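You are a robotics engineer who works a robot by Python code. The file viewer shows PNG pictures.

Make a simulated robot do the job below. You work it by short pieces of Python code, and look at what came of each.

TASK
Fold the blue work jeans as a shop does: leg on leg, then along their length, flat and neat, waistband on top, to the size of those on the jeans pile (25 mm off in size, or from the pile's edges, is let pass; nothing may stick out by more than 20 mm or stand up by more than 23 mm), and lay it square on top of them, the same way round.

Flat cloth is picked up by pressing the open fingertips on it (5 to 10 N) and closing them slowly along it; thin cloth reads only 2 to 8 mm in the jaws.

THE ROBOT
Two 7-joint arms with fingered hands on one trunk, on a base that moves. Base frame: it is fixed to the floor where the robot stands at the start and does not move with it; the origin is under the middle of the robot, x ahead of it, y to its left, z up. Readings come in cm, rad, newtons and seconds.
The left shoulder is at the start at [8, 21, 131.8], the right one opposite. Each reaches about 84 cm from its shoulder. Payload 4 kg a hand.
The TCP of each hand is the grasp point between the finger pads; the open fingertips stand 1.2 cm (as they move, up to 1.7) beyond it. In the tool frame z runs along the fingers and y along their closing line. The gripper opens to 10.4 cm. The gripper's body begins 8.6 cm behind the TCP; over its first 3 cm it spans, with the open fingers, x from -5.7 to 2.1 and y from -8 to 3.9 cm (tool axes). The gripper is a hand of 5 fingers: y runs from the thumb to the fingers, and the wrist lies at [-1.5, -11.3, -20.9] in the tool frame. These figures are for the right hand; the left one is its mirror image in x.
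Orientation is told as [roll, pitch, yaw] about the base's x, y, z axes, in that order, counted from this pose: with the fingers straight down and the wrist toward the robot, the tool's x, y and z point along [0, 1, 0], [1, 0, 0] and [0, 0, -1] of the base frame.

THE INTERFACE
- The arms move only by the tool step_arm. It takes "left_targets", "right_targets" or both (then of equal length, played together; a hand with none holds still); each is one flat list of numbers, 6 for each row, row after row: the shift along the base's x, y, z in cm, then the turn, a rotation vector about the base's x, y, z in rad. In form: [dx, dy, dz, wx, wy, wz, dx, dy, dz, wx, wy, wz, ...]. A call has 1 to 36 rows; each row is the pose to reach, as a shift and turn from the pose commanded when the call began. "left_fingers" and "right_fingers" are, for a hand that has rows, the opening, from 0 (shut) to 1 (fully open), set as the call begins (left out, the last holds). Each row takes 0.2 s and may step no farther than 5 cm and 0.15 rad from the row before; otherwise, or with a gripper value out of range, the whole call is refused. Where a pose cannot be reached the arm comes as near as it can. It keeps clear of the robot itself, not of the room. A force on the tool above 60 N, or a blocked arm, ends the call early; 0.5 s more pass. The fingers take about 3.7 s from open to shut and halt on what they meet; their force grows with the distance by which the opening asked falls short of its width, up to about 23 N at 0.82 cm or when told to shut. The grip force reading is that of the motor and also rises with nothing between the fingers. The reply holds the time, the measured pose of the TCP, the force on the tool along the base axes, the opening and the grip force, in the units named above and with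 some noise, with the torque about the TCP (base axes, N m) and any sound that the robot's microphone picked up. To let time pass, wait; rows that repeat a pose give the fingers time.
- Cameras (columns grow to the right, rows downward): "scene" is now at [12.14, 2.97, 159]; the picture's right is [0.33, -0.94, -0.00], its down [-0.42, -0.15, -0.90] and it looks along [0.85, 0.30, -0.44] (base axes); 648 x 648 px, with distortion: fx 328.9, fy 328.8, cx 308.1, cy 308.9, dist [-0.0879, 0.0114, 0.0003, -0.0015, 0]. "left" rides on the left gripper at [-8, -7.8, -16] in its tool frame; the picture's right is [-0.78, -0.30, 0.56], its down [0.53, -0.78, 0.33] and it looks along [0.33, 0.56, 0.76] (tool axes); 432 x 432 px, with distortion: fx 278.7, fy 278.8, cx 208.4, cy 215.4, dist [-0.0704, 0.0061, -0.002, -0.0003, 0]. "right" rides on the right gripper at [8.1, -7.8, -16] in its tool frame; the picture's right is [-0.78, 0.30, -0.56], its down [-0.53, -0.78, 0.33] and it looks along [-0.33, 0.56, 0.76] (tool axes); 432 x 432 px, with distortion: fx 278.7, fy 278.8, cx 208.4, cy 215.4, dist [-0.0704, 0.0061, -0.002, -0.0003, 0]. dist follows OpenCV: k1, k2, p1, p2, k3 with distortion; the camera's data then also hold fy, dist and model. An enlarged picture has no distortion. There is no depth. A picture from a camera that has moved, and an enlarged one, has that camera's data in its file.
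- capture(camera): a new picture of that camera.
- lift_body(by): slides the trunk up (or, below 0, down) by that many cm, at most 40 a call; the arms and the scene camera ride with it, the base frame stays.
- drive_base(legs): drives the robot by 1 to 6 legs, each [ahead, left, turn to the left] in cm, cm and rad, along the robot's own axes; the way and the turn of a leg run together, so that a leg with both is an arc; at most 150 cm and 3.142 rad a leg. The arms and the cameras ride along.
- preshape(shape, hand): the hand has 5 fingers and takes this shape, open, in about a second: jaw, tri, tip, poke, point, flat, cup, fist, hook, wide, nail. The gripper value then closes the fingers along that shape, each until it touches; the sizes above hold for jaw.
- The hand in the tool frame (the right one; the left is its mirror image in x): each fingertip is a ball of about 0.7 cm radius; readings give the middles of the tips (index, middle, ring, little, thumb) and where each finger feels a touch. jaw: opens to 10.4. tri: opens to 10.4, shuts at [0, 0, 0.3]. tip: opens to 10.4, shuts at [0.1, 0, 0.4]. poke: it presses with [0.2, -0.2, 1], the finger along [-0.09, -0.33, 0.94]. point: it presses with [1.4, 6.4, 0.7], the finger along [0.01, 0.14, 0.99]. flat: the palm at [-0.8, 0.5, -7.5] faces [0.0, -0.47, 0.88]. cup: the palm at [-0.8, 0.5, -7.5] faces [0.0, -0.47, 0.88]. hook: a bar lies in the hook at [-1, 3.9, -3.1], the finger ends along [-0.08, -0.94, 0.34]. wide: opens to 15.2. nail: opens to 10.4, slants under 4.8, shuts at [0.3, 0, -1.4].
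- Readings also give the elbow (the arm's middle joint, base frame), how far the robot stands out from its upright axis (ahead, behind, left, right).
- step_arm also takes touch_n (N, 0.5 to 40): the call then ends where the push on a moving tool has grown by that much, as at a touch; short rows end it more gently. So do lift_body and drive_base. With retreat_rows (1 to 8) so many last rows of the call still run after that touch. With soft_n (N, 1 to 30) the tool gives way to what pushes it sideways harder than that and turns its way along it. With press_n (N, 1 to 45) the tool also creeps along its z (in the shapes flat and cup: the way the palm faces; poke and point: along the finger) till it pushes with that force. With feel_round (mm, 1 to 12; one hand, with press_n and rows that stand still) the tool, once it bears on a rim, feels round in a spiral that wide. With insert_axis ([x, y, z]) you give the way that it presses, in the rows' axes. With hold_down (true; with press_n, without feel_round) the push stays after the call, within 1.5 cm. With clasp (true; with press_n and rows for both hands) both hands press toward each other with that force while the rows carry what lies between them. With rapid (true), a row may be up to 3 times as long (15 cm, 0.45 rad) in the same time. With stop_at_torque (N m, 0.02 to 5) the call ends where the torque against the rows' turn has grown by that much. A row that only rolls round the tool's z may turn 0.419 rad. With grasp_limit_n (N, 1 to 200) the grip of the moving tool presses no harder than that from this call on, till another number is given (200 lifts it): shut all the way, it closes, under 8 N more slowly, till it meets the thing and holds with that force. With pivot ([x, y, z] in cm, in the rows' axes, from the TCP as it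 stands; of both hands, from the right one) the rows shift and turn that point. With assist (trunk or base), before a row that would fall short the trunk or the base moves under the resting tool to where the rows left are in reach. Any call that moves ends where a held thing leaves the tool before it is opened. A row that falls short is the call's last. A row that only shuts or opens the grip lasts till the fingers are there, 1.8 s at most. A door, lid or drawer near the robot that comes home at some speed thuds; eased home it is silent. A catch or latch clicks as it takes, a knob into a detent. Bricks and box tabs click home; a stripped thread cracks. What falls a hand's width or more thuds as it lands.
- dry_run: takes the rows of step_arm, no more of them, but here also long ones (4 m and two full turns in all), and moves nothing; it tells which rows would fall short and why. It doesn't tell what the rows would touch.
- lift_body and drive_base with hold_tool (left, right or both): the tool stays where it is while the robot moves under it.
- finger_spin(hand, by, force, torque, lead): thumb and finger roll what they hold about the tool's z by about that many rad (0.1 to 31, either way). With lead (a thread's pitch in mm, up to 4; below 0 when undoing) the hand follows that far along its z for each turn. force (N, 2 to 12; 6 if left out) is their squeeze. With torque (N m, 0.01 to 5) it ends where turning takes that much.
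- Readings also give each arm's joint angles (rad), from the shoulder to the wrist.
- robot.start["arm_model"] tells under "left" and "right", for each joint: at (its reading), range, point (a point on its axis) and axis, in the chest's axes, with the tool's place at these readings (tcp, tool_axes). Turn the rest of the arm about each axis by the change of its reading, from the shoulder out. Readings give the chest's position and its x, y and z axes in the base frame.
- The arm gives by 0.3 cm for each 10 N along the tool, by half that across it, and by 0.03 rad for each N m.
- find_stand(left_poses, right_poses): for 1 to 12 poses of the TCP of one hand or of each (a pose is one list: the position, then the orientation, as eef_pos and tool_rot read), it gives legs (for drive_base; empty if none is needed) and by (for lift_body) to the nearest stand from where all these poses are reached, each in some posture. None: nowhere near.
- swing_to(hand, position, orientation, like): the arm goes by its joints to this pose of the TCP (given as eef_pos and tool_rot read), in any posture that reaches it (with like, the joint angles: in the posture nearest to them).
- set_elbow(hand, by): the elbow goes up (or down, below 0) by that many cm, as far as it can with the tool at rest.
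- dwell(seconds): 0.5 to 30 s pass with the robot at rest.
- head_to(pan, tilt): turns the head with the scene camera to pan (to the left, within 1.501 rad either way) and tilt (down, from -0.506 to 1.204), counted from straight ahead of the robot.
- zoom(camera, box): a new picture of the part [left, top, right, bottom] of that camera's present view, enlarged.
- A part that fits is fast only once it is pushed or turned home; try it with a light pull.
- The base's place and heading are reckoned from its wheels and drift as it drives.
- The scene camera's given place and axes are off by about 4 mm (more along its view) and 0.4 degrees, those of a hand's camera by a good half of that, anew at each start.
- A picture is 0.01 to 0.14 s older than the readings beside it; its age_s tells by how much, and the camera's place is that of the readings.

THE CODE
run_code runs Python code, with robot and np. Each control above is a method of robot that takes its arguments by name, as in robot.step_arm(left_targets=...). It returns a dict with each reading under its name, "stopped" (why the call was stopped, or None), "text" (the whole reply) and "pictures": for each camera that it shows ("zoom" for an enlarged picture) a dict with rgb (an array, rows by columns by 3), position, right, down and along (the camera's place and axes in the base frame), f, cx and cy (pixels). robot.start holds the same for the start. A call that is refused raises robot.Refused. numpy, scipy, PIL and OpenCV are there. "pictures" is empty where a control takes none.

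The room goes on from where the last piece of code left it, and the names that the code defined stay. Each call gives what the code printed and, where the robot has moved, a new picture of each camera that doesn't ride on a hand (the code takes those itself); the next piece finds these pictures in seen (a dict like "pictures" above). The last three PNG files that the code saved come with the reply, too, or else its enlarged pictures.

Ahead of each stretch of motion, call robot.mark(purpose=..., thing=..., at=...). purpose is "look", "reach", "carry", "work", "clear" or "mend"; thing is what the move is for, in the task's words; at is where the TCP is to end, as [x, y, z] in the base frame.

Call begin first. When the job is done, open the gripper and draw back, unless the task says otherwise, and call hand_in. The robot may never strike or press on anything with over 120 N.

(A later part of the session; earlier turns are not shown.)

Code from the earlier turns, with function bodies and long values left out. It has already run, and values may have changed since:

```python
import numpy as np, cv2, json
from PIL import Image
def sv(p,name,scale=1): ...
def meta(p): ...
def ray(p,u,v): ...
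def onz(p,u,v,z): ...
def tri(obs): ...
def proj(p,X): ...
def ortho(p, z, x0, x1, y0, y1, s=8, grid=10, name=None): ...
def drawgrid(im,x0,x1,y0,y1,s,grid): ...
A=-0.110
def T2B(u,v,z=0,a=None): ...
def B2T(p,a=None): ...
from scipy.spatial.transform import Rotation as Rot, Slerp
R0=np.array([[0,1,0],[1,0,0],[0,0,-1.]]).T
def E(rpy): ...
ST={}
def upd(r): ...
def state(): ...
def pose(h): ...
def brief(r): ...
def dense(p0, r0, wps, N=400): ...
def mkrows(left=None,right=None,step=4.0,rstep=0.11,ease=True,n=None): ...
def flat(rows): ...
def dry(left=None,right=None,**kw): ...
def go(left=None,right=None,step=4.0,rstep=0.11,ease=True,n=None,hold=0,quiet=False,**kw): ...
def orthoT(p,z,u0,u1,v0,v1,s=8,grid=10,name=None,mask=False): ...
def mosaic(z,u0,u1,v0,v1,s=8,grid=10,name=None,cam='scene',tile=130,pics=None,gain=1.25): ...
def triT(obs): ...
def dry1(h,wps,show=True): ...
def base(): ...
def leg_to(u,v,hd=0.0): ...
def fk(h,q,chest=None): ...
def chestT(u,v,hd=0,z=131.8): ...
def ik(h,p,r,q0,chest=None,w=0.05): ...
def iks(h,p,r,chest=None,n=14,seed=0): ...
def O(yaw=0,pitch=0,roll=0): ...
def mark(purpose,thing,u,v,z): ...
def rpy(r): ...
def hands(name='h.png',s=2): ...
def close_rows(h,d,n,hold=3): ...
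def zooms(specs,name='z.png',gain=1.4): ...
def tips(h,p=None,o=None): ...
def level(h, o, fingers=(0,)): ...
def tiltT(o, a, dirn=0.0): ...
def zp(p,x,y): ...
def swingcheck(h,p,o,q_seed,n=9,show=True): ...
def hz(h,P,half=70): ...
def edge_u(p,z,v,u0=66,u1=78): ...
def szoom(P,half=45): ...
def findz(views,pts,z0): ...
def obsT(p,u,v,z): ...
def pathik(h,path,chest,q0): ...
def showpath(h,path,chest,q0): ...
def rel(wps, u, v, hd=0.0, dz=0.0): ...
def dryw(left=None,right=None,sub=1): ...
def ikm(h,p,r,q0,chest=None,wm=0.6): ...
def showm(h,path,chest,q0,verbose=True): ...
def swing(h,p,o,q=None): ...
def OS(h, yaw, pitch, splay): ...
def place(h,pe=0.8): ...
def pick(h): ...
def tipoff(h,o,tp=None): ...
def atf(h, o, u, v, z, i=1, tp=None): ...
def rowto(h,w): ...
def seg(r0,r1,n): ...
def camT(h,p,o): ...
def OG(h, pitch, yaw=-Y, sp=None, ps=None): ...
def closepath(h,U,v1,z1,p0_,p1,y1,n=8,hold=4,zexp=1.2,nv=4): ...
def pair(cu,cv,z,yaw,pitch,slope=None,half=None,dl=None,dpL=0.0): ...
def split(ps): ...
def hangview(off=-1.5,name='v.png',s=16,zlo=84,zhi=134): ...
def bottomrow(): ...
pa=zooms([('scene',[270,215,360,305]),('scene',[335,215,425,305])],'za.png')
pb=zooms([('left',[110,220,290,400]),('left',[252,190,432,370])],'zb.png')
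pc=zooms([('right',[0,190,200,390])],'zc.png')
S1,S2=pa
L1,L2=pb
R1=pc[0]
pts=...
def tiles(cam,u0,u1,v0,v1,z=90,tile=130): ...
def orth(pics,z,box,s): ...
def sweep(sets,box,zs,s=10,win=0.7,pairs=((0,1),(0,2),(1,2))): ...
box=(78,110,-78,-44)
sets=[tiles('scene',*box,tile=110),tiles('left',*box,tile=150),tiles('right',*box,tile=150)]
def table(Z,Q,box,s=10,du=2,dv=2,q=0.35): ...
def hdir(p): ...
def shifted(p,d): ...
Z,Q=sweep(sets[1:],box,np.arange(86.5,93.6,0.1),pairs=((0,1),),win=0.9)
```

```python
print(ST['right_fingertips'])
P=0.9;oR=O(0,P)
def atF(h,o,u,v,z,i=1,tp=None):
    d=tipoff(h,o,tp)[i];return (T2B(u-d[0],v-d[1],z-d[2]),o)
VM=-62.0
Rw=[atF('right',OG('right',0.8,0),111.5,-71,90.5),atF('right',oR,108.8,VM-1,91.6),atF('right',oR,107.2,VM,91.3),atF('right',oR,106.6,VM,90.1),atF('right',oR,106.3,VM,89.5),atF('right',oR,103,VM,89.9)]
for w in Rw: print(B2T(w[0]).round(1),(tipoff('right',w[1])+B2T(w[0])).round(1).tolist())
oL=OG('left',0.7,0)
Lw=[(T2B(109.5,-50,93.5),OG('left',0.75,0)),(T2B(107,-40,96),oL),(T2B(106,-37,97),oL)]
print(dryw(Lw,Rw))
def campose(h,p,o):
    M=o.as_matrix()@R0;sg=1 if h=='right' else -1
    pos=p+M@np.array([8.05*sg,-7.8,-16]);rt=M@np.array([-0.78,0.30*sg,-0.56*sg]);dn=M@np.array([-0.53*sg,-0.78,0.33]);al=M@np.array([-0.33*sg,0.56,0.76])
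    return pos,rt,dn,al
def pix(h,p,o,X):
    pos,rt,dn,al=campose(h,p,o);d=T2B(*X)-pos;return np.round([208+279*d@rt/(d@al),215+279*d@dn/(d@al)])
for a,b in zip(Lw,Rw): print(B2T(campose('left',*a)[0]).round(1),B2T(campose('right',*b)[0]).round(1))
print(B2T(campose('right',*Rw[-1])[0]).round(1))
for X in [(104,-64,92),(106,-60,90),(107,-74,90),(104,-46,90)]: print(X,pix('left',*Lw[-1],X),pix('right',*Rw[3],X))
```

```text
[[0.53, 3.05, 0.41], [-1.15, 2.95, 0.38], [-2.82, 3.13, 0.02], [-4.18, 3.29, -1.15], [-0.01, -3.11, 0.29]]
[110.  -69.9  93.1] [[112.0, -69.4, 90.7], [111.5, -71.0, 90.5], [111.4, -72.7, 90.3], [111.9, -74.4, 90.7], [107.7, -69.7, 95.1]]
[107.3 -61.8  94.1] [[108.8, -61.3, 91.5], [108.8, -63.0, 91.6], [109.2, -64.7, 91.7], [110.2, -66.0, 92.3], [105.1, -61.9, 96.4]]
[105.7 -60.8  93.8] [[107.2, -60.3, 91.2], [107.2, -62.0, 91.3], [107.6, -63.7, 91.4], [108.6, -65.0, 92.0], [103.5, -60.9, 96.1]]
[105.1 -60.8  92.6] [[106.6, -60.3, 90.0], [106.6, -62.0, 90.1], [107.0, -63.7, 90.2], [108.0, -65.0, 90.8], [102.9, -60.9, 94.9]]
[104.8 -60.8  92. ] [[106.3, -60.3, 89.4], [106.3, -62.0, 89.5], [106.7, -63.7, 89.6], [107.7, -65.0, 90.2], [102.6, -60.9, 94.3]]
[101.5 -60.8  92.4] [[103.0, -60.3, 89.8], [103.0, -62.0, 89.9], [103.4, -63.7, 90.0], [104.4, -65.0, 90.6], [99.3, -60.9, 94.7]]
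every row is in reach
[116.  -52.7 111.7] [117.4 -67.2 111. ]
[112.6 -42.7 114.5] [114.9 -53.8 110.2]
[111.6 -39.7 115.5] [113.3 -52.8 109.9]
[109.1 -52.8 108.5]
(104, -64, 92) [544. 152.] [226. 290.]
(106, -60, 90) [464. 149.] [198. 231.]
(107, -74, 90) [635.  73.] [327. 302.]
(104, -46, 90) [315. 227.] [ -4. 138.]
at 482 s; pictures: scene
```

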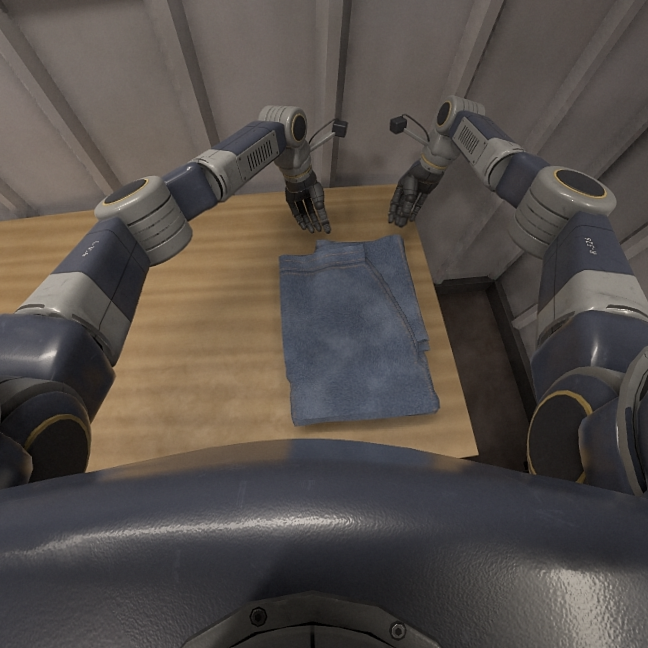

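```python
for yaw,pt,sp,pos in [(0.5,0.7,0.3,(108,-42,95)),(0.6,0.8,0.4,(108,-43,94)),(0.4,0.75,0.5,(108,-43,94)),(0.7,0.9,0.3,(108,-43,94)),(0.3,0.75,0.55,(109,-44,94))]:
    o=OS('left',yaw,pt,sp);p=T2B(*pos)
    print(yaw,pt,sp,'turn',round((o*pose('left')[1].inv()).magnitude(),2),'cam',camT('left',p,o).round(1),[pix('left',p,o,X).tolist() for X in [(104,-64,92),(106,-60,90),(107,-74,90),(104,-46,90)]],dryw([(p,o)]))
    print('   ',(tipoff('left',o)+B2T(p)).round(1).tolist())
```

```text
0.5 0.7 0.3 turn 0.45 cam [114.1 -42.  113.5] [[490.0, 324.0], [424.0, 286.0], [598.0, 288.0], [257.0, 294.0]] every row is in reach
    [[110.3, -41.6, 92.8], [109.2, -40.3, 92.4], [108.3, -38.8, 92.3], [108.0, -37.0, 92.8], [105.8, -43.3, 96.7]]
0.6 0.8 0.4 turn 0.62 cam [114.7 -39.8 112. ] [[437.0, 347.0], [387.0, 306.0], [523.0, 323.0], [232.0, 297.0]] every row is in reach
    [[110.1, -42.5, 91.7], [108.8, -41.4, 91.1], [107.6, -40.2, 91.0], [107.1, -38.3, 91.2], [106.1, -44.5, 96.0]]
0.4 0.75 0.5 turn 0.51 cam [113.7 -39.9 112.4] [[445.0, 317.0], [389.0, 284.0], [522.0, 282.0], [237.0, 298.0]] every row is in reach
    [[110.3, -42.9, 91.8], [109.2, -41.7, 91.2], [108.2, -40.3, 90.8], [107.9, -38.4, 91.0], [105.8, -44.1, 95.9]]
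0.7 0.9 0.3 turn 0.65 cam [116.7 -39.4 111.1] [[428.0, 344.0], [384.0, 303.0], [517.0, 323.0], [231.0, 290.0]] every row is in reach
    [[109.8, -42.5, 91.5], [108.4, -41.4, 91.1], [107.2, -40.2, 91.0], [106.6, -38.4, 91.3], [106.4, -44.5, 96.2]]
0.3 0.75 0.55 turn 0.46 cam [114.7 -40.6 112.4] [[431.0, 310.0], [375.0, 281.0], [502.0, 269.0], [226.0, 308.0]] every row is in reach
    [[111.3, -44.1, 91.9], [110.3, -42.8, 91.1], [109.4, -41.4, 90.8], [109.3, -39.5, 90.9], [106.7, -44.9, 95.9]]
at 482 s; pictures: scene
```

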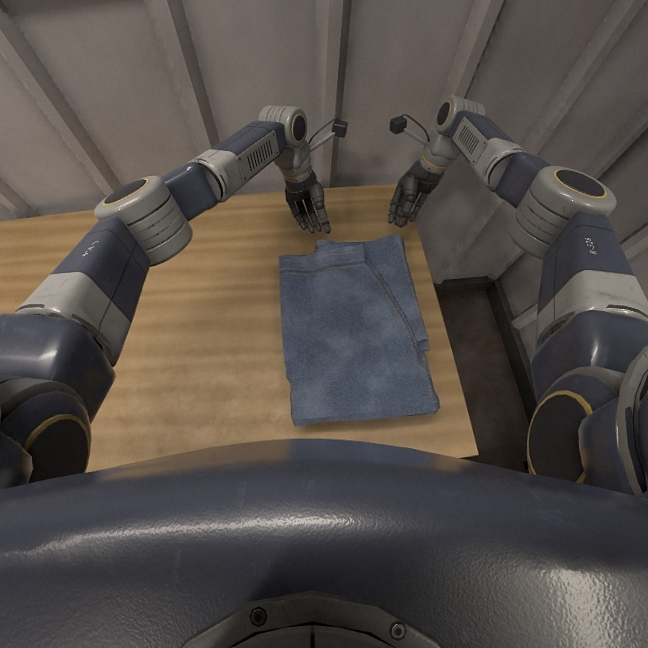

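```python
oL=OS('left',0.5,0.8,0.62);pL=T2B(109,-44,94.5)
print(camT('left',pL,oL).round(1),[pix('left',pL,oL,X).tolist() for X in [(104,-64,92),(106,-60,90),(107,-74,90),(104,-46,90)]])
Lw=[(T2B(110,-50,93.2),OS('left',0.2,0.8,0.47)),(pL,oL),(pL,oL)]
Rw=[atF('right',OG('right',0.8,0),111.3,-71,90.5),atF('right',oR,108.8,VM-1,91.5),atF('right',oR,107.1,VM,91.1)]
t=dryw(Lw,Rw);print(t)
rows=mkrows(Lw,Rw,3.0,0.09,True,None)
pl,ol=pose('left');pr,orr=pose('right')
dm=[np.linalg.norm(camT('left',pl+a[:3],Rot.from_rotvec(a[3:])*ol)-camT('right',pr+b[:3],Rot.from_rotvec(b[3:])*orr)) for a,b in zip(rows['left_targets'],rows['right_targets'])]
print(np.round(dm,1))
if 'every row' in t and min(dm)>8:
    mark('reach','blue work jeans (waistband)',*B2T(Rw[-1][0]))
    r=go(left=Lw,right=Rw,step=3.0,rstep=0.09)
    print(tips('right').round(2))
    L,R=hands()
```

```text
[114.  -38.1 112.4] [[388.0, 348.0], [346.0, 312.0], [452.0, 324.0], [207.0, 307.0]]
every row is in reach
[12.7 14.8 16.8 18.4 19.3 19.2 18.6 17.7 16.7 15.3 15. ]
t 485.7 stopped: None
  left T [109.02 -44.04  94.48] rot [-0.627, 0.799, 0.388] F [1.6, -1.9, 0.4] open 4.72 grip 0.0 elb [ 82. -12. 112.]
  right T [105.51 -60.87  93.66] rot [0.003, 0.901, -0.11] F [-2.0, 1.2, 0.0] open 4.64 grip 0.0 elb [ 89. -76. 124.]
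  | left joints allow a turn about the tool's z of: [2.269, -1.396]
  | right joints allow a turn about the tool's z of: [0.698, -0.698]
[[107.08 -60.33  91.02]
 [107.04 -62.01  91.11]
 [107.43 -63.69  91.19]
 [108.44 -65.05  91.79]
 [103.35 -60.87  95.92]]
at 486 s; pictures: scene, h.png
```

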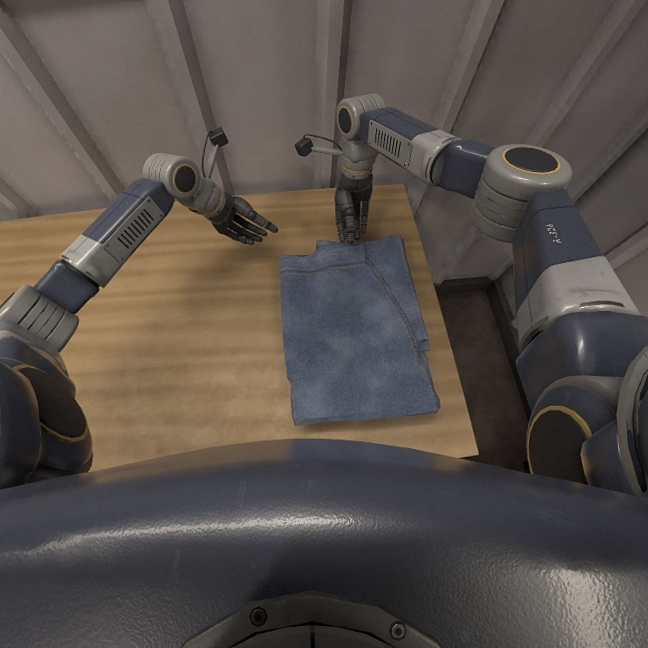

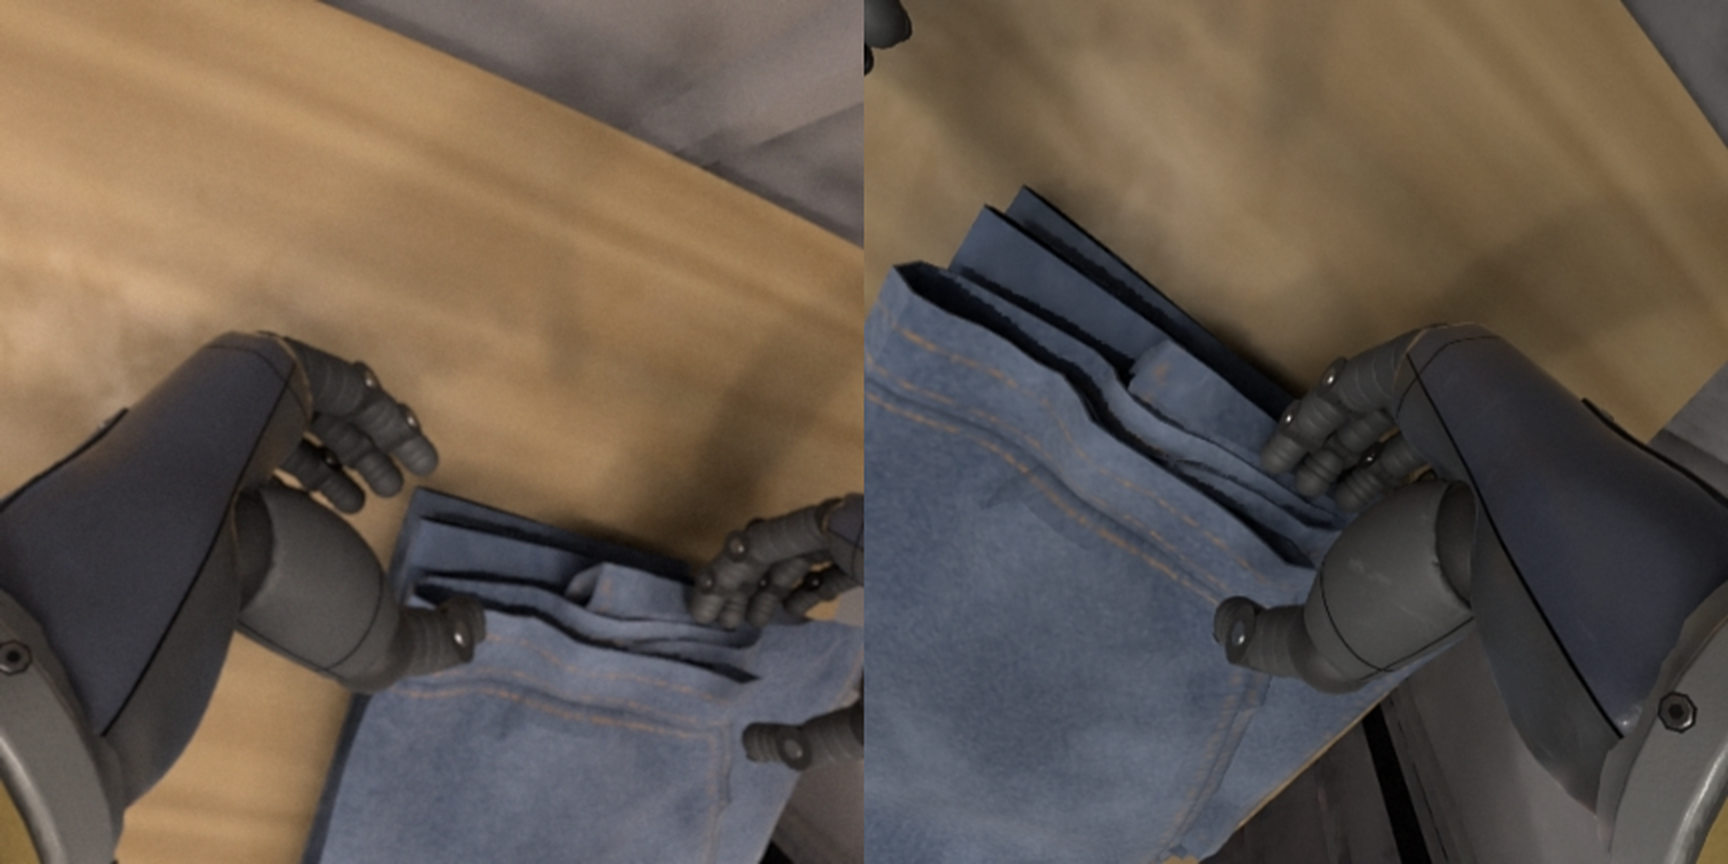

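```python
pa=zooms([('left',[195,230,325,360]),('left',[300,240,420,360])],'za.png')
pb=zooms([('right',[0,85,170,255]),('right',[120,175,250,305])],'zb.png')
```

```text
at 486 s; pictures: za.png, zb.png
```

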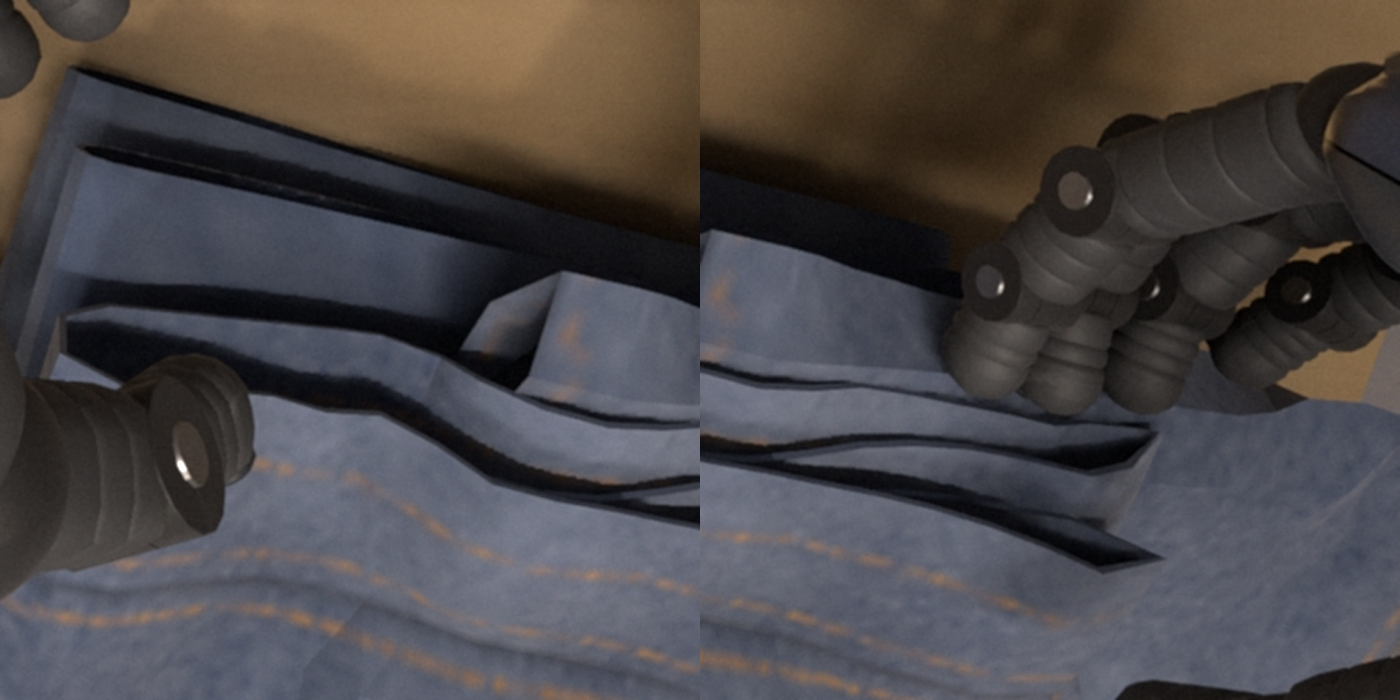

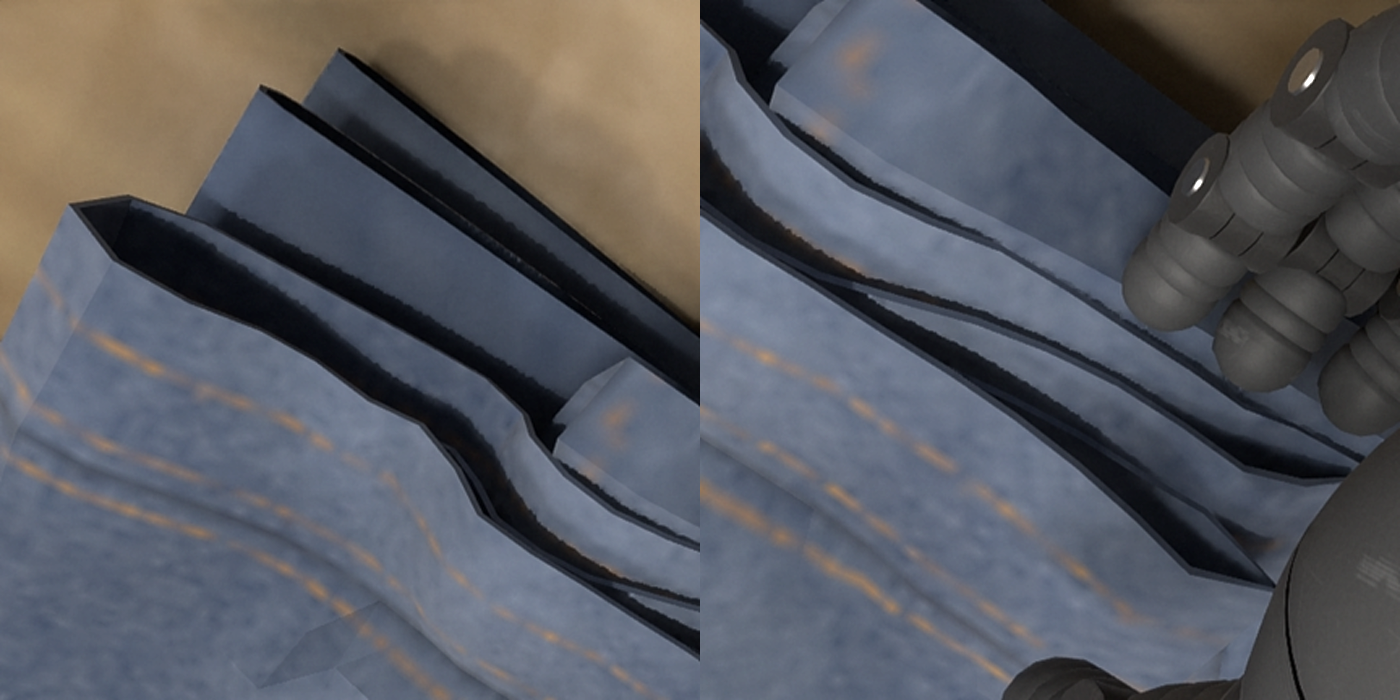

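```python
La,Lb=pa;Ra,Rb=pb
pts2={
'knee left nose':[zp(La,563,271),zp(Ra,630,357),zp(L1,350,261)],
'knee left top':[zp(La,516,391),zp(Ra,553,455),zp(Rb,70,107)],
'knee left lower':[zp(La,492,302),zp(Ra,584,382)],
'pile top corner':[zp(La,80,148),zp(Ra,262,86)],
'pile low corner':[zp(La,72,68),zp(Ra,339,48)],
'wb left bottom':[zp(La,103,307),zp(Ra,187,217)],
'wb left mid':[zp(La,62,317),zp(Ra,130,196)],
'wb left top':[zp(La,62,352),zp(Ra,72,204),zp(L1,52,511)],
'wb top dip':[zp(La,382,411),zp(Ra,420,425)],
'wb top ridge':[zp(La,492,481),zp(Ra,481,516)],
'wb bottom dip':[zp(La,385,335),zp(Ra,485,378)],
'wb top kink':[zp(Lb,402,572),zp(Rb,490,572),zp(L2,268,461),zp(R1,120,354)],
'wb top corner':[zp(Lb,462,559),zp(L2,332,419),zp(R1,201,358)],
'wb low kink':[zp(Lb,385,468),zp(Rb,547,470),zp(L2,230,380),zp(R1,166,278)],
'wb low corner':[zp(Lb,457,431),zp(L2,318,283),zp(R1,308,269)],
'wb upper inner':[zp(Rb,507,508),zp(L2,250,412),zp(R1,172,315)],
}
for k,v in pts2.items(): print(k,triT(v))
for nm,(p,x,y) in {'edge a':zp(Rb,300,247),'edge b':zp(Rb,420,320),'edge c':zp(Rb,540,400),'ridge a':zp(Rb,300,222),'ridge b':zp(Rb,415,275)}.items(): print(nm,[B2T(onz(p,x,y,z)).round(2).tolist() for z in (89.8,90.2)])
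```

```text
knee left nose (array([108.03, -54.59,  89.84]), [0.04, 0.06, 0.06])
knee left top (array([105.55, -54.56,  89.62]), [0.03, 0.02, 0.02])
knee left lower (array([106.75, -54.32,  88.4 ]), [0.03, 0.03])
pile top corner (array([107.27, -46.27,  85.72]), [0.02, 0.02])
pile low corner (array([108.27, -46.43,  83.03]), [0.01, 0.01])
wb left bottom (array([104.98, -46.89,  87.94]), [0.04, 0.04])
wb left mid (array([104.82, -46.06,  88.29]), [0.0, 0.0])
wb left top (array([104.64, -45.82,  89.6 ]), [0.06, 0.01, 0.07])
wb top dip (array([104.5 , -52.26,  89.24]), [0.07, 0.07])
wb top ridge (array([104.1 , -54.08,  90.45]), [0.05, 0.05])
wb bottom dip (array([105.45, -52.73,  87.73]), [0.03, 0.03])
wb top kink (array([104.04, -62.76,  92.41]), [0.13, 0.12, 0.04, 0.12])
wb top corner (array([104.31, -64.22,  92.14]), [0.12, 0.05, 0.08])
wb low kink (array([105.44, -62.78,  91.46]), [0.21, 0.18, 0.12, 0.12])
wb low corner (array([106.09, -65.27,  90.34]), [0.09, 0.01, 0.1])
wb upper inner (array([104.43, -63.  ,  91.27]), [0.11, 0.09, 0.09])
edge a [[105.7, -58.37, 89.8], [105.85, -58.27, 90.2]]
edge b [[105.76, -60.56, 89.8], [105.91, -60.41, 90.2]]
edge c [[105.72, -62.97, 89.8], [105.87, -62.77, 90.2]]
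ridge a [[106.03, -58.14, 89.8], [106.17, -58.04, 90.2]]
ridge b [[106.32, -60.03, 89.8], [106.45, -59.89, 90.2]]
at 486 s; pictures: none, as the robot has not moved
```

```python
Rw=[atF('right',oR,106.9,VM,90.2),atF('right',oR,106.7,VM,89.4),atF('right',oR,105.8,VM,89.3)]
mark('reach','blue work jeans (waistband)',101.5,-60.8,92.4)
r=go(right=Rw,n=5,ease=False)
print(tips('right').round(2),ST.get('right_touch'))
pa=zooms([('left',[290,240,420,370]),('right',[120,165,260,305])],'za.png')
```

```text
t 487.1 stopped: None
  left T [108.98 -44.02  94.48] rot [-0.627, 0.801, 0.387] F [1.6, -1.9, 0.3] open 4.72 grip 0.1 elb [ 82. -12. 112.]
  right T [104.36 -60.85  92.05] rot [-0.002, 0.894, -0.115] F [2.5, -0.3, 4.7] open 4.51 grip 0.1 elb [ 88. -77. 122.]
  | right joints allow a turn about the tool's z of: [0.698, -0.873]
[[105.83 -60.24  89.48]
 [105.88 -61.88  89.68]
 [106.34 -63.6   89.6 ]
 [107.3  -65.04  90.21]
 [102.19 -60.85  94.29]] [None, [-1.29, 5.27, -0.28], None, None, None]
at 487 s; pictures: scene, za.png
```

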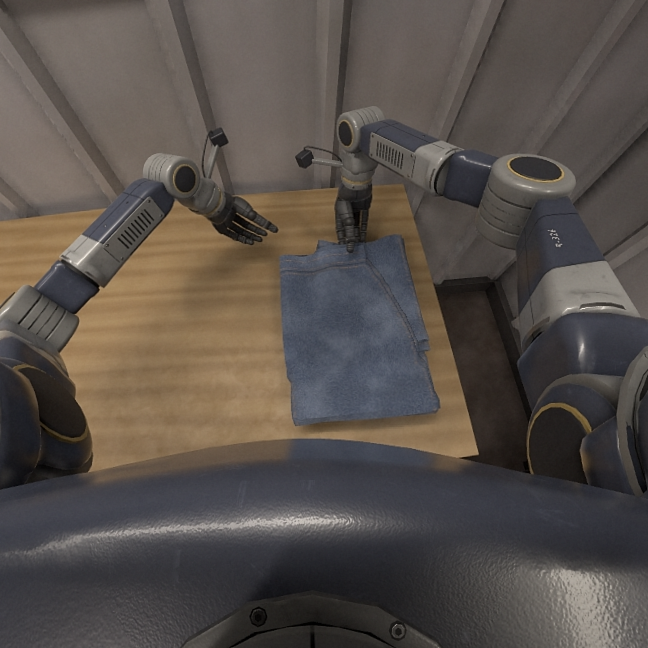

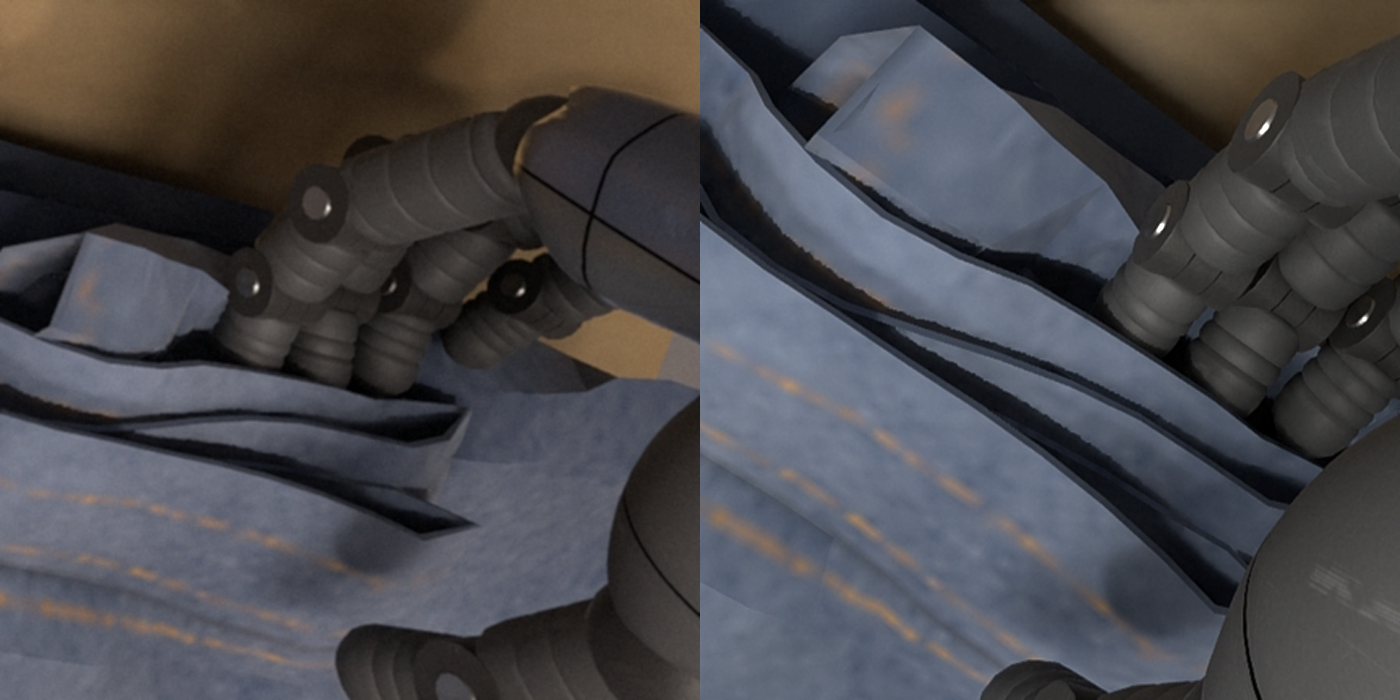

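```python
Rw=[atF('right',oR,105.2,VM,90.0),atF('right',oR,104.2,VM,90.45),atF('right',oR,102.7,VM,90.55)]
r=go(right=Rw,n=5,ease=False)
print(tips('right').round(2),ST.get('right_touch'))
pa=zooms([('left',[270,250,420,400]),('right',[90,130,260,300])],'za.png')
```

```text
t 488.6 stopped: None
  left T [109.01 -44.03  94.48] rot [-0.627, 0.801, 0.387] F [1.8, -2.3, 0.2] open 4.72 grip 0.0 elb [ 82. -12. 112.]
  right T [101.15 -60.99  92.75] rot [-0.003, 0.901, -0.108] F [2.3, 2.2, 2.4] open 4.64 grip 0.1 elb [ 87. -80. 123.]
  | right joints allow a turn about the tool's z of: [1.047, -1.047]
[[102.74 -60.32  90.16]
 [102.72 -62.09  90.18]
 [103.1  -63.76  90.31]
 [104.11 -65.17  90.89]
 [ 98.99 -61.01  95.01]] [None, [-1.29, 5.27, -0.28], None, None, None]
at 489 s; pictures: scene, za.png
```

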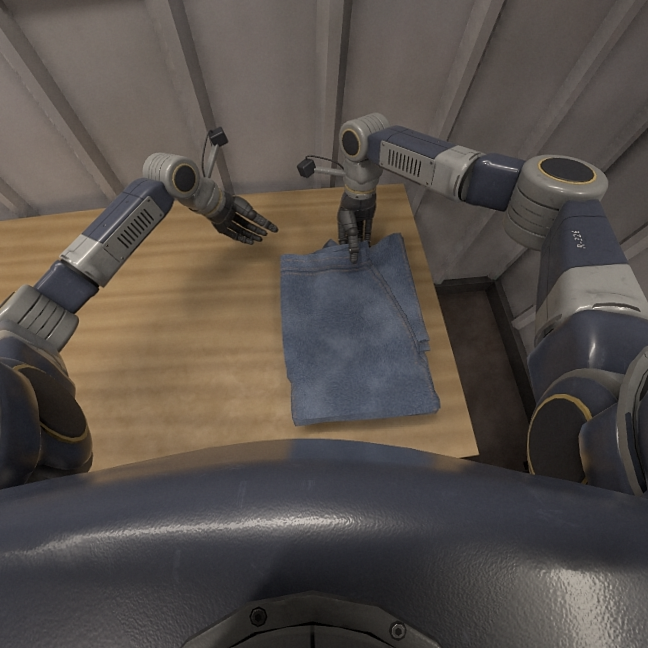

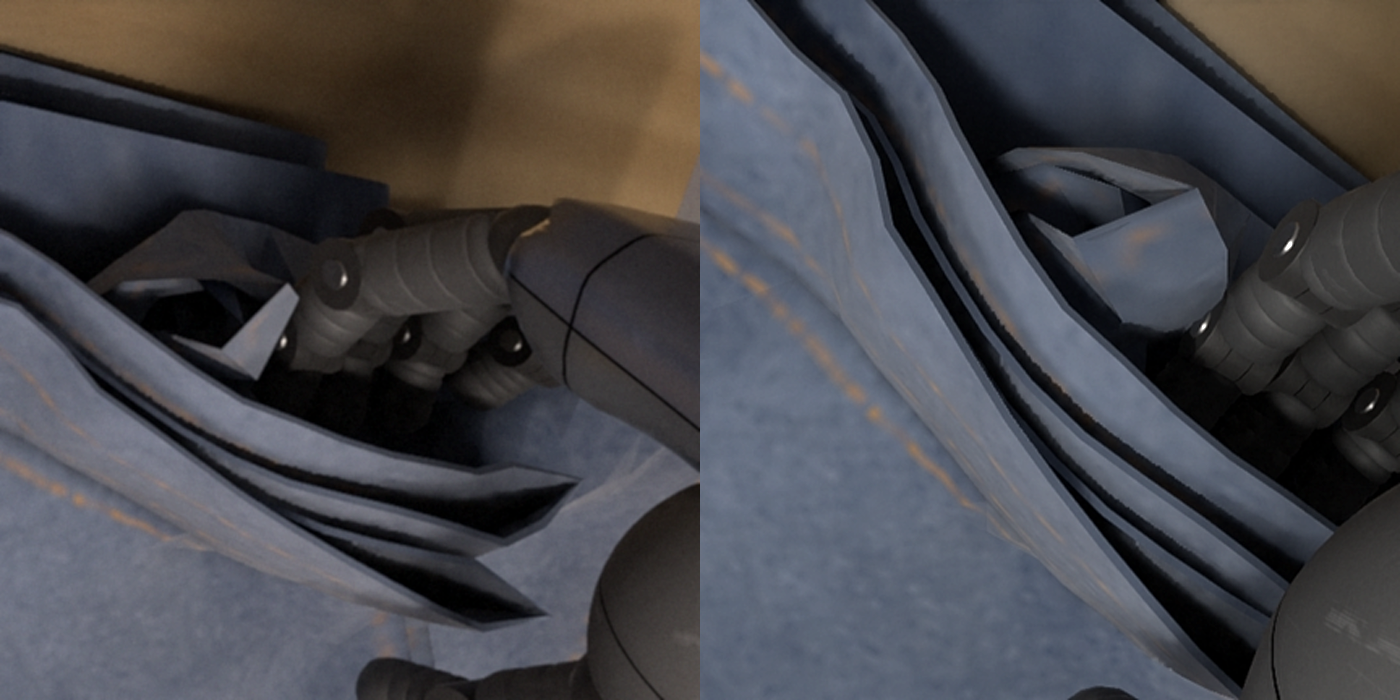

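```python
pics=mosaic(90,60,120,-85,-35,s=16,grid=5,name='m.png')
L,R=hands()
pa=zooms([('scene',[275,215,355,295]),('scene',[340,215,420,295])],'za.png')
print({k:v for k,v in ST.items() if 'right' in k})
```

```text
{'right_eef_pos': [93.84, -71.73, 92.75], 'right_tool_rot': [-0.003, 0.901, -0.108], 'right_ft_force': [2.3, 2.2, 2.4], 'right_moment': [-0.38, 0.02, 0.02], 'right_opening': 4.64, 'right_grasp_force': 0.1, 'right_shape': 'jaw', 'right_fingertips': [[0.67, 3.02, 0.35], [-1.1, 2.99, 0.37], [-2.77, 3.12, 0.0], [-4.18, 3.29, -1.15], [-0.01, -3.11, 0.29]], 'right_joint angles': [0.216, 1.311, -1.726, 0.871, 1.604, -1.499, 0.564], 'right_elbow': [78.0, -89.3, 123.1], "right joints allow a turn about the tool's z of": [1.047, -1.047], 'right_mean force': [-1.28, 0.11, -1.65], 'stopped in row 9 (right hand)': "the force on the tool changed by as much as was asked; the commanded pose now lies on the row's line, as far along as the tool got", 'stopped in row 7 (right hand)': "the force on the tool changed by as much as was asked; the commanded pose now lies on the row's line, as far along as the tool got", 'right_still pressing with': 13, 'stopped in row 8 (right hand)': "the force on the tool changed by as much as was asked; the commanded pose now lies on the row's line, as far along as the tool got", 'right_touch': [None, [-1.29, 5.27, -0.28], None, None, None]}
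at 489 s; pictures: m.png, h.png, za.png
```

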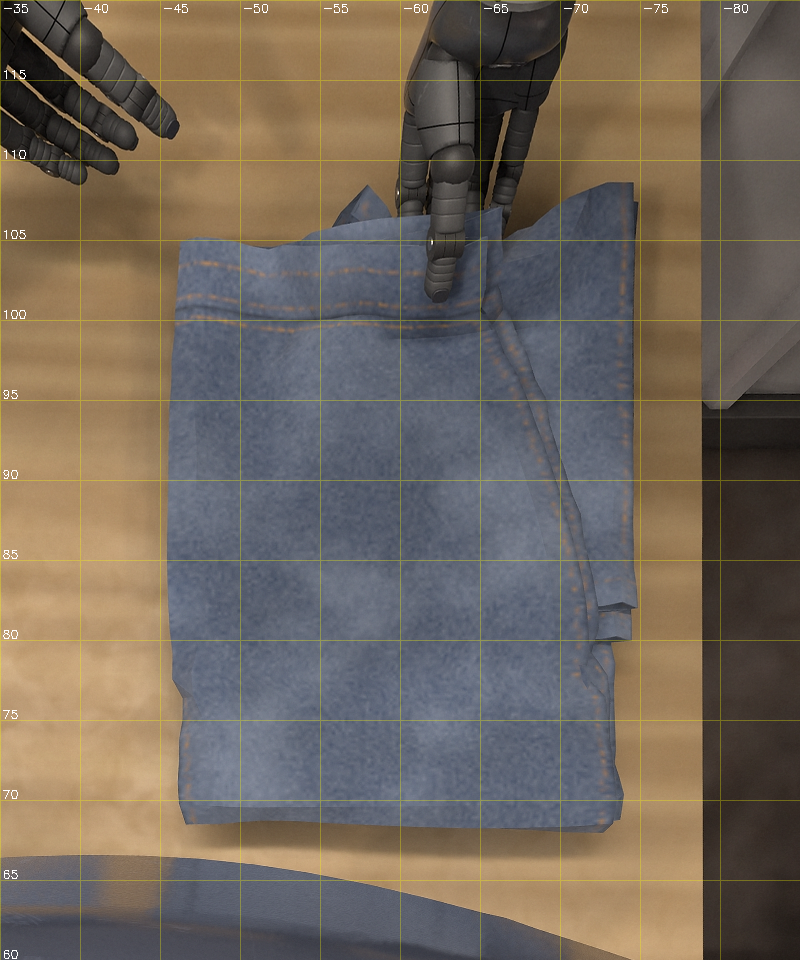

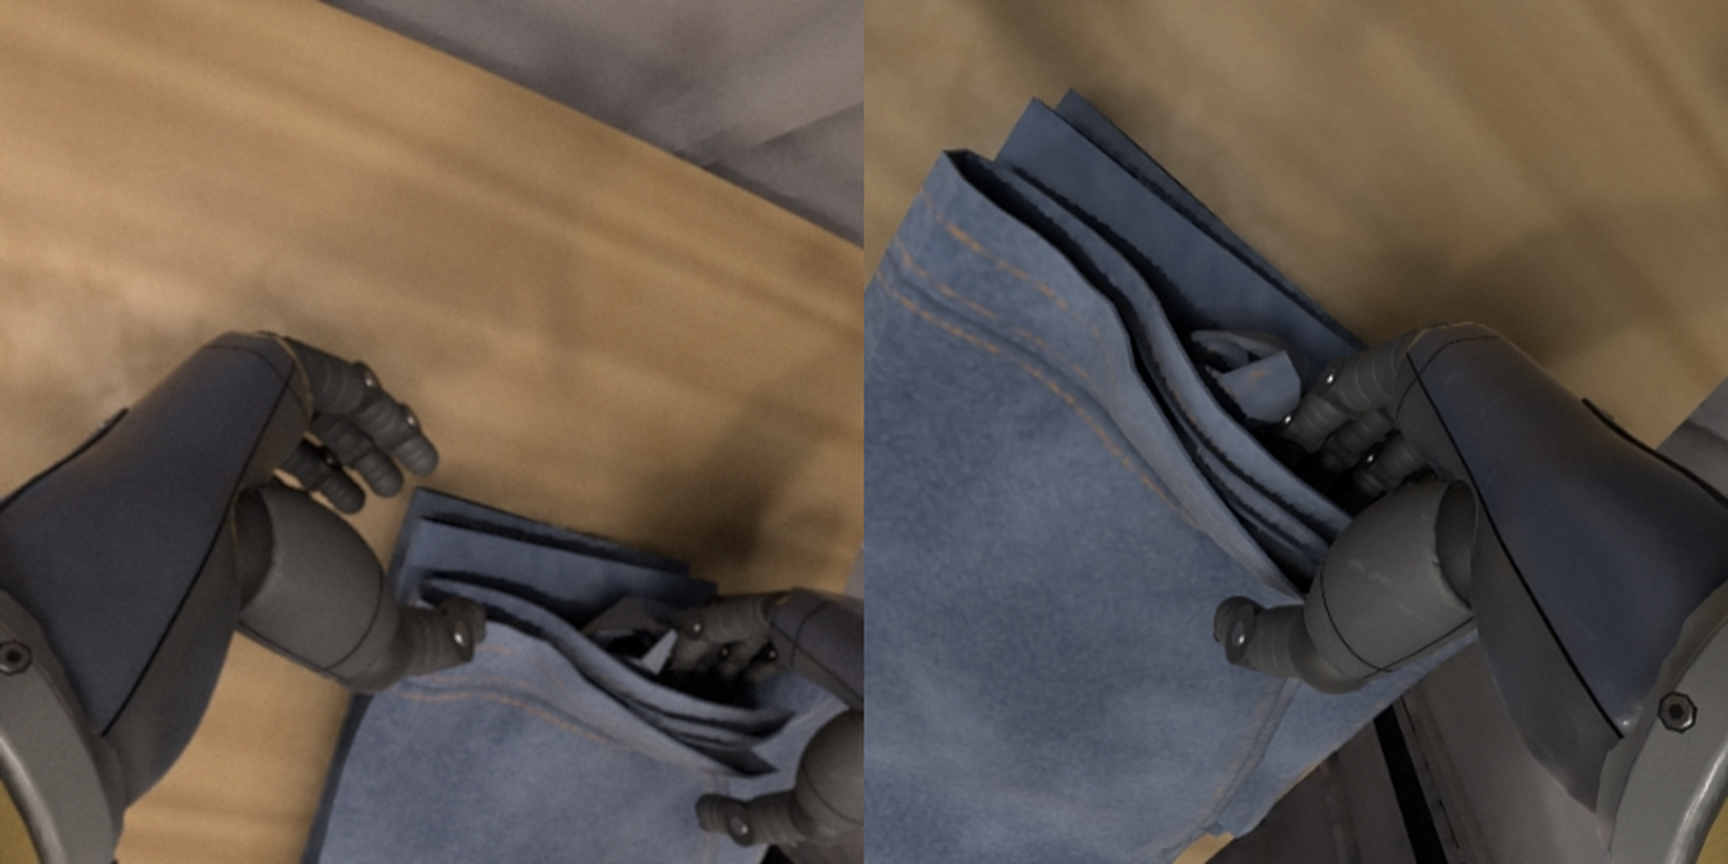

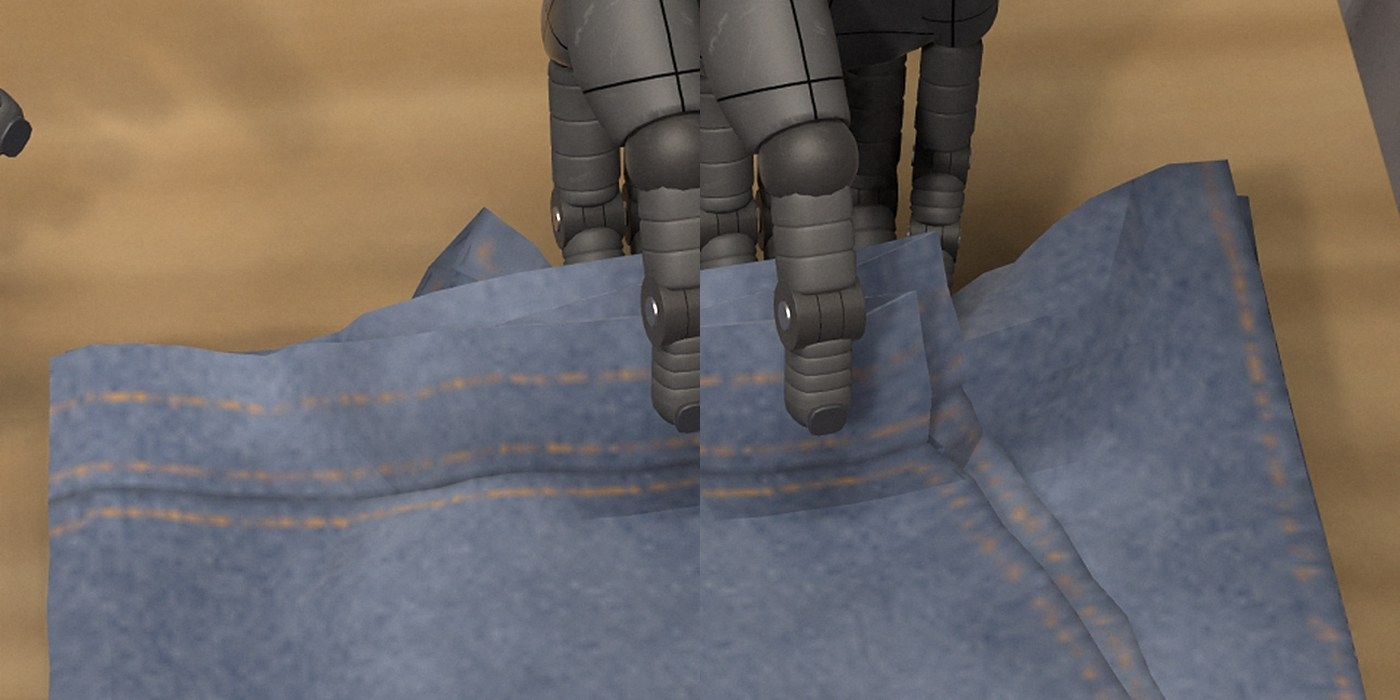

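```python
ps=zooms([('scene',[335,225,395,285]),('left',[290,290,410,410])],'za.png',gain=1.6)
pr_=zooms([('right',[130,160,280,310]),('left',[280,280,380,380])],'zb.png',gain=3.0)
```

```text
at 489 s; pictures: za.png, zb.png
```

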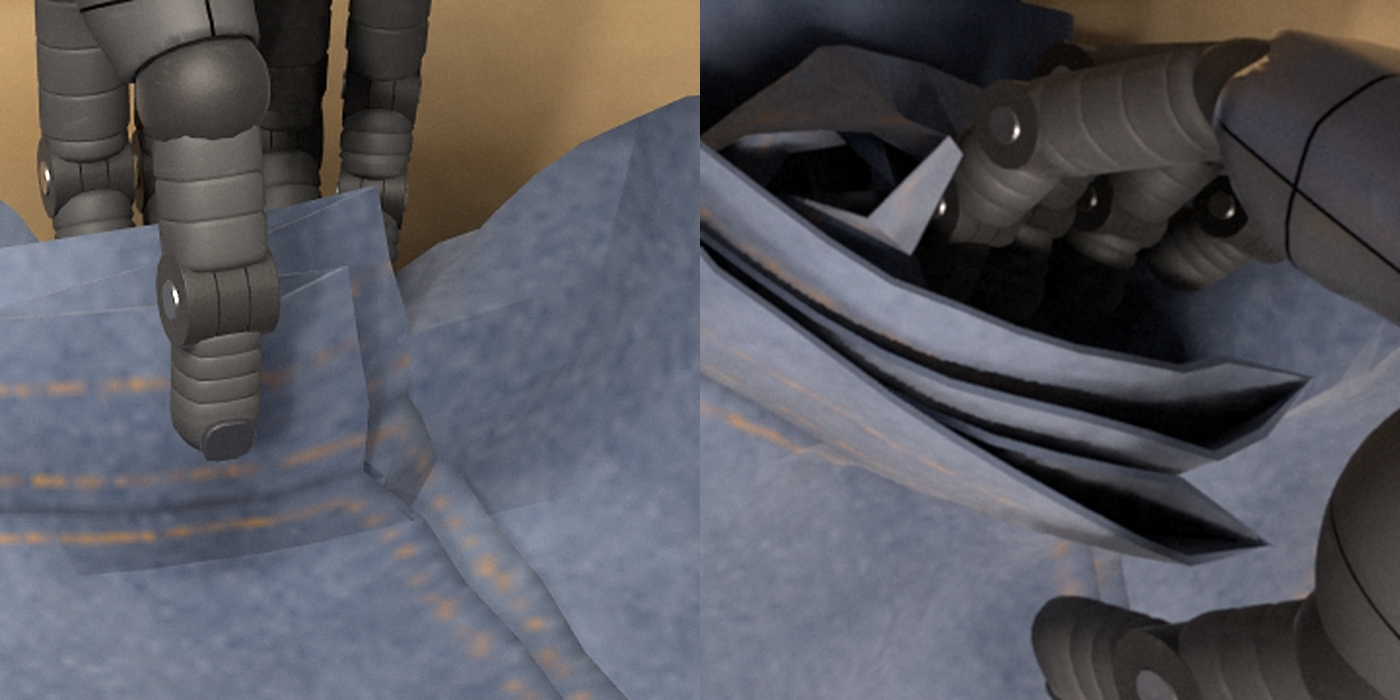

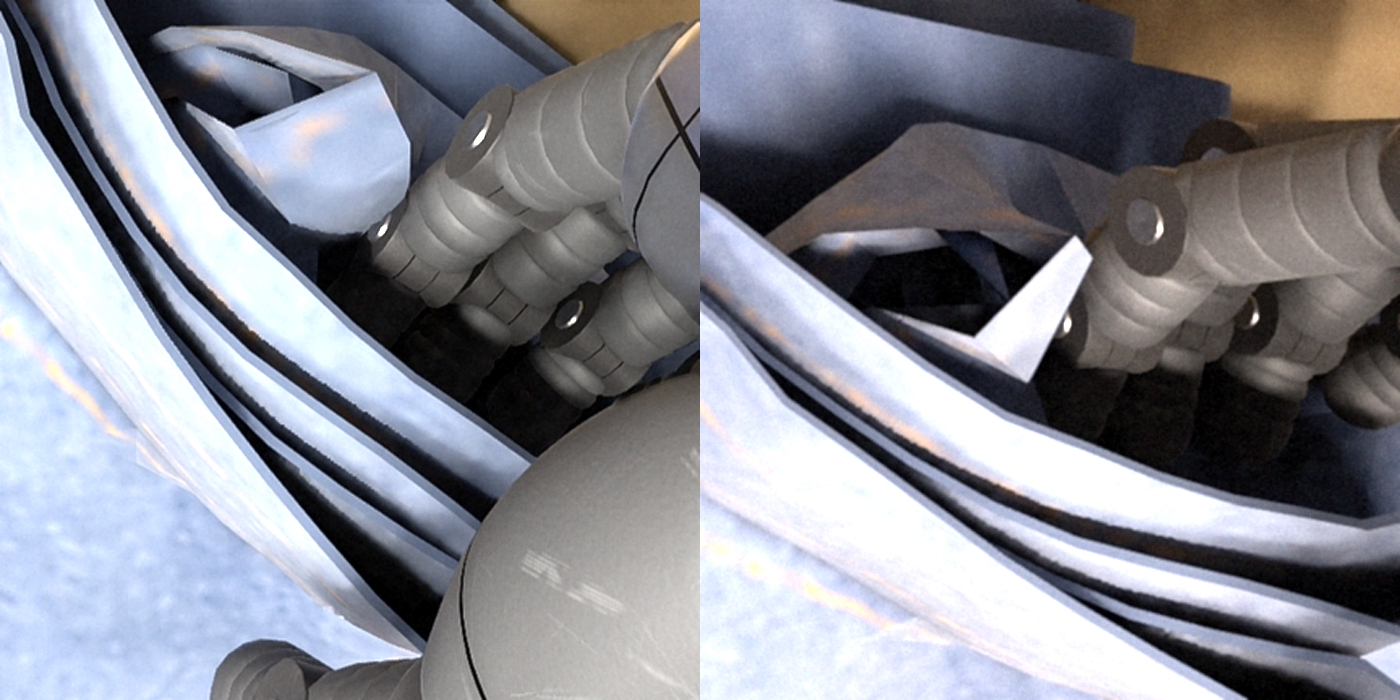

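```python
Sc=shifted(ps[0],T2B(-0.55,0.42,0));Lc=ps[1];Rc=pr_[0]
for k,v in {'top corner':[zp(Sc,347,267),zp(Lc,568,545)],'low corner':[zp(Sc,373,188),zp(Lc,612,379)],'knee tip':[zp(Lc,250,135),zp(Rc,376,72)],'knee 2':[zp(Lc,168,218),zp(Rc,237,128)],'knee 3':[zp(Lc,210,253),zp(Rc,290,222)],'bottom kink':[zp(Lc,185,275),zp(Rc,228,210)]}.items(): print(k,triT(v))
for nm,(p,x,y) in {'seam':zp(Sc,365,468),'crease':zp(Sc,240,552),'low seam':zp(Sc,408,397)}.items(): print(nm,[B2T(onz(p,x,y,z)).round(2).tolist() for z in (90.5,92)])
```

```text
top corner (array([101.36, -63.73,  94.98]), [0.03, 0.03])
low corner (array([103.8 , -64.83,  93.91]), [0.07, 0.07])
knee tip (array([106.36, -57.43,  92.29]), [0.01, 0.01])
knee 2 (array([104.6 , -56.44,  92.22]), [0.02, 0.02])
knee 3 (array([103.82, -57.99,  91.72]), [0.0, 0.0])
bottom kink (array([103.67, -57.01,  92.38]), [0.02, 0.02])
seam [[99.77, -64.51, 90.5], [98.88, -64.11, 92.0]]
crease [[98.17, -61.85, 90.5], [97.33, -61.52, 92.0]]
low seam [[101.26, -65.6, 90.5], [100.33, -65.17, 92.0]]
at 489 s; pictures: none, as the robot has not moved
```

```python
Rw=[atF('right',oR,103.3,VM,90.8),atF('right',oR,103.4,VM,92.0)]
mark('mend','blue work jeans (knee fold)',*B2T(Rw[-1][0]))
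r=go(right=Rw,n=3,ease=False,hold=1)
print(tips('right').round(2))
pa=zooms([('left',[260,250,420,410]),('right',[90,130,270,310])],'za.png',gain=2.0)
ps=zooms([('scene',[275,215,355,295]),('scene',[340,215,420,295])],'zb.png')
```

```text
t 490.0 stopped: None
  left T [109.03 -44.03  94.47] rot [-0.627, 0.801, 0.387] F [1.8, -2.4, 0.2] open 4.72 grip 0.1 elb [ 82. -12. 112.]
  right T [101.82 -60.86  94.52] rot [0.01, 0.902, -0.105] F [-0.1, 1.4, -1.7] open 4.7 grip 0.0 elb [ 88. -80. 124.]
  | right joints allow a turn about the tool's z of: [1.047, -1.222]
[[103.43 -60.26  91.9 ]
 [103.42 -61.92  91.8 ]
 [103.78 -63.62  91.99]
 [104.75 -65.04  92.63]
 [ 99.66 -60.88  96.78]]
at 490 s; pictures: scene, za.png, zb.png
```

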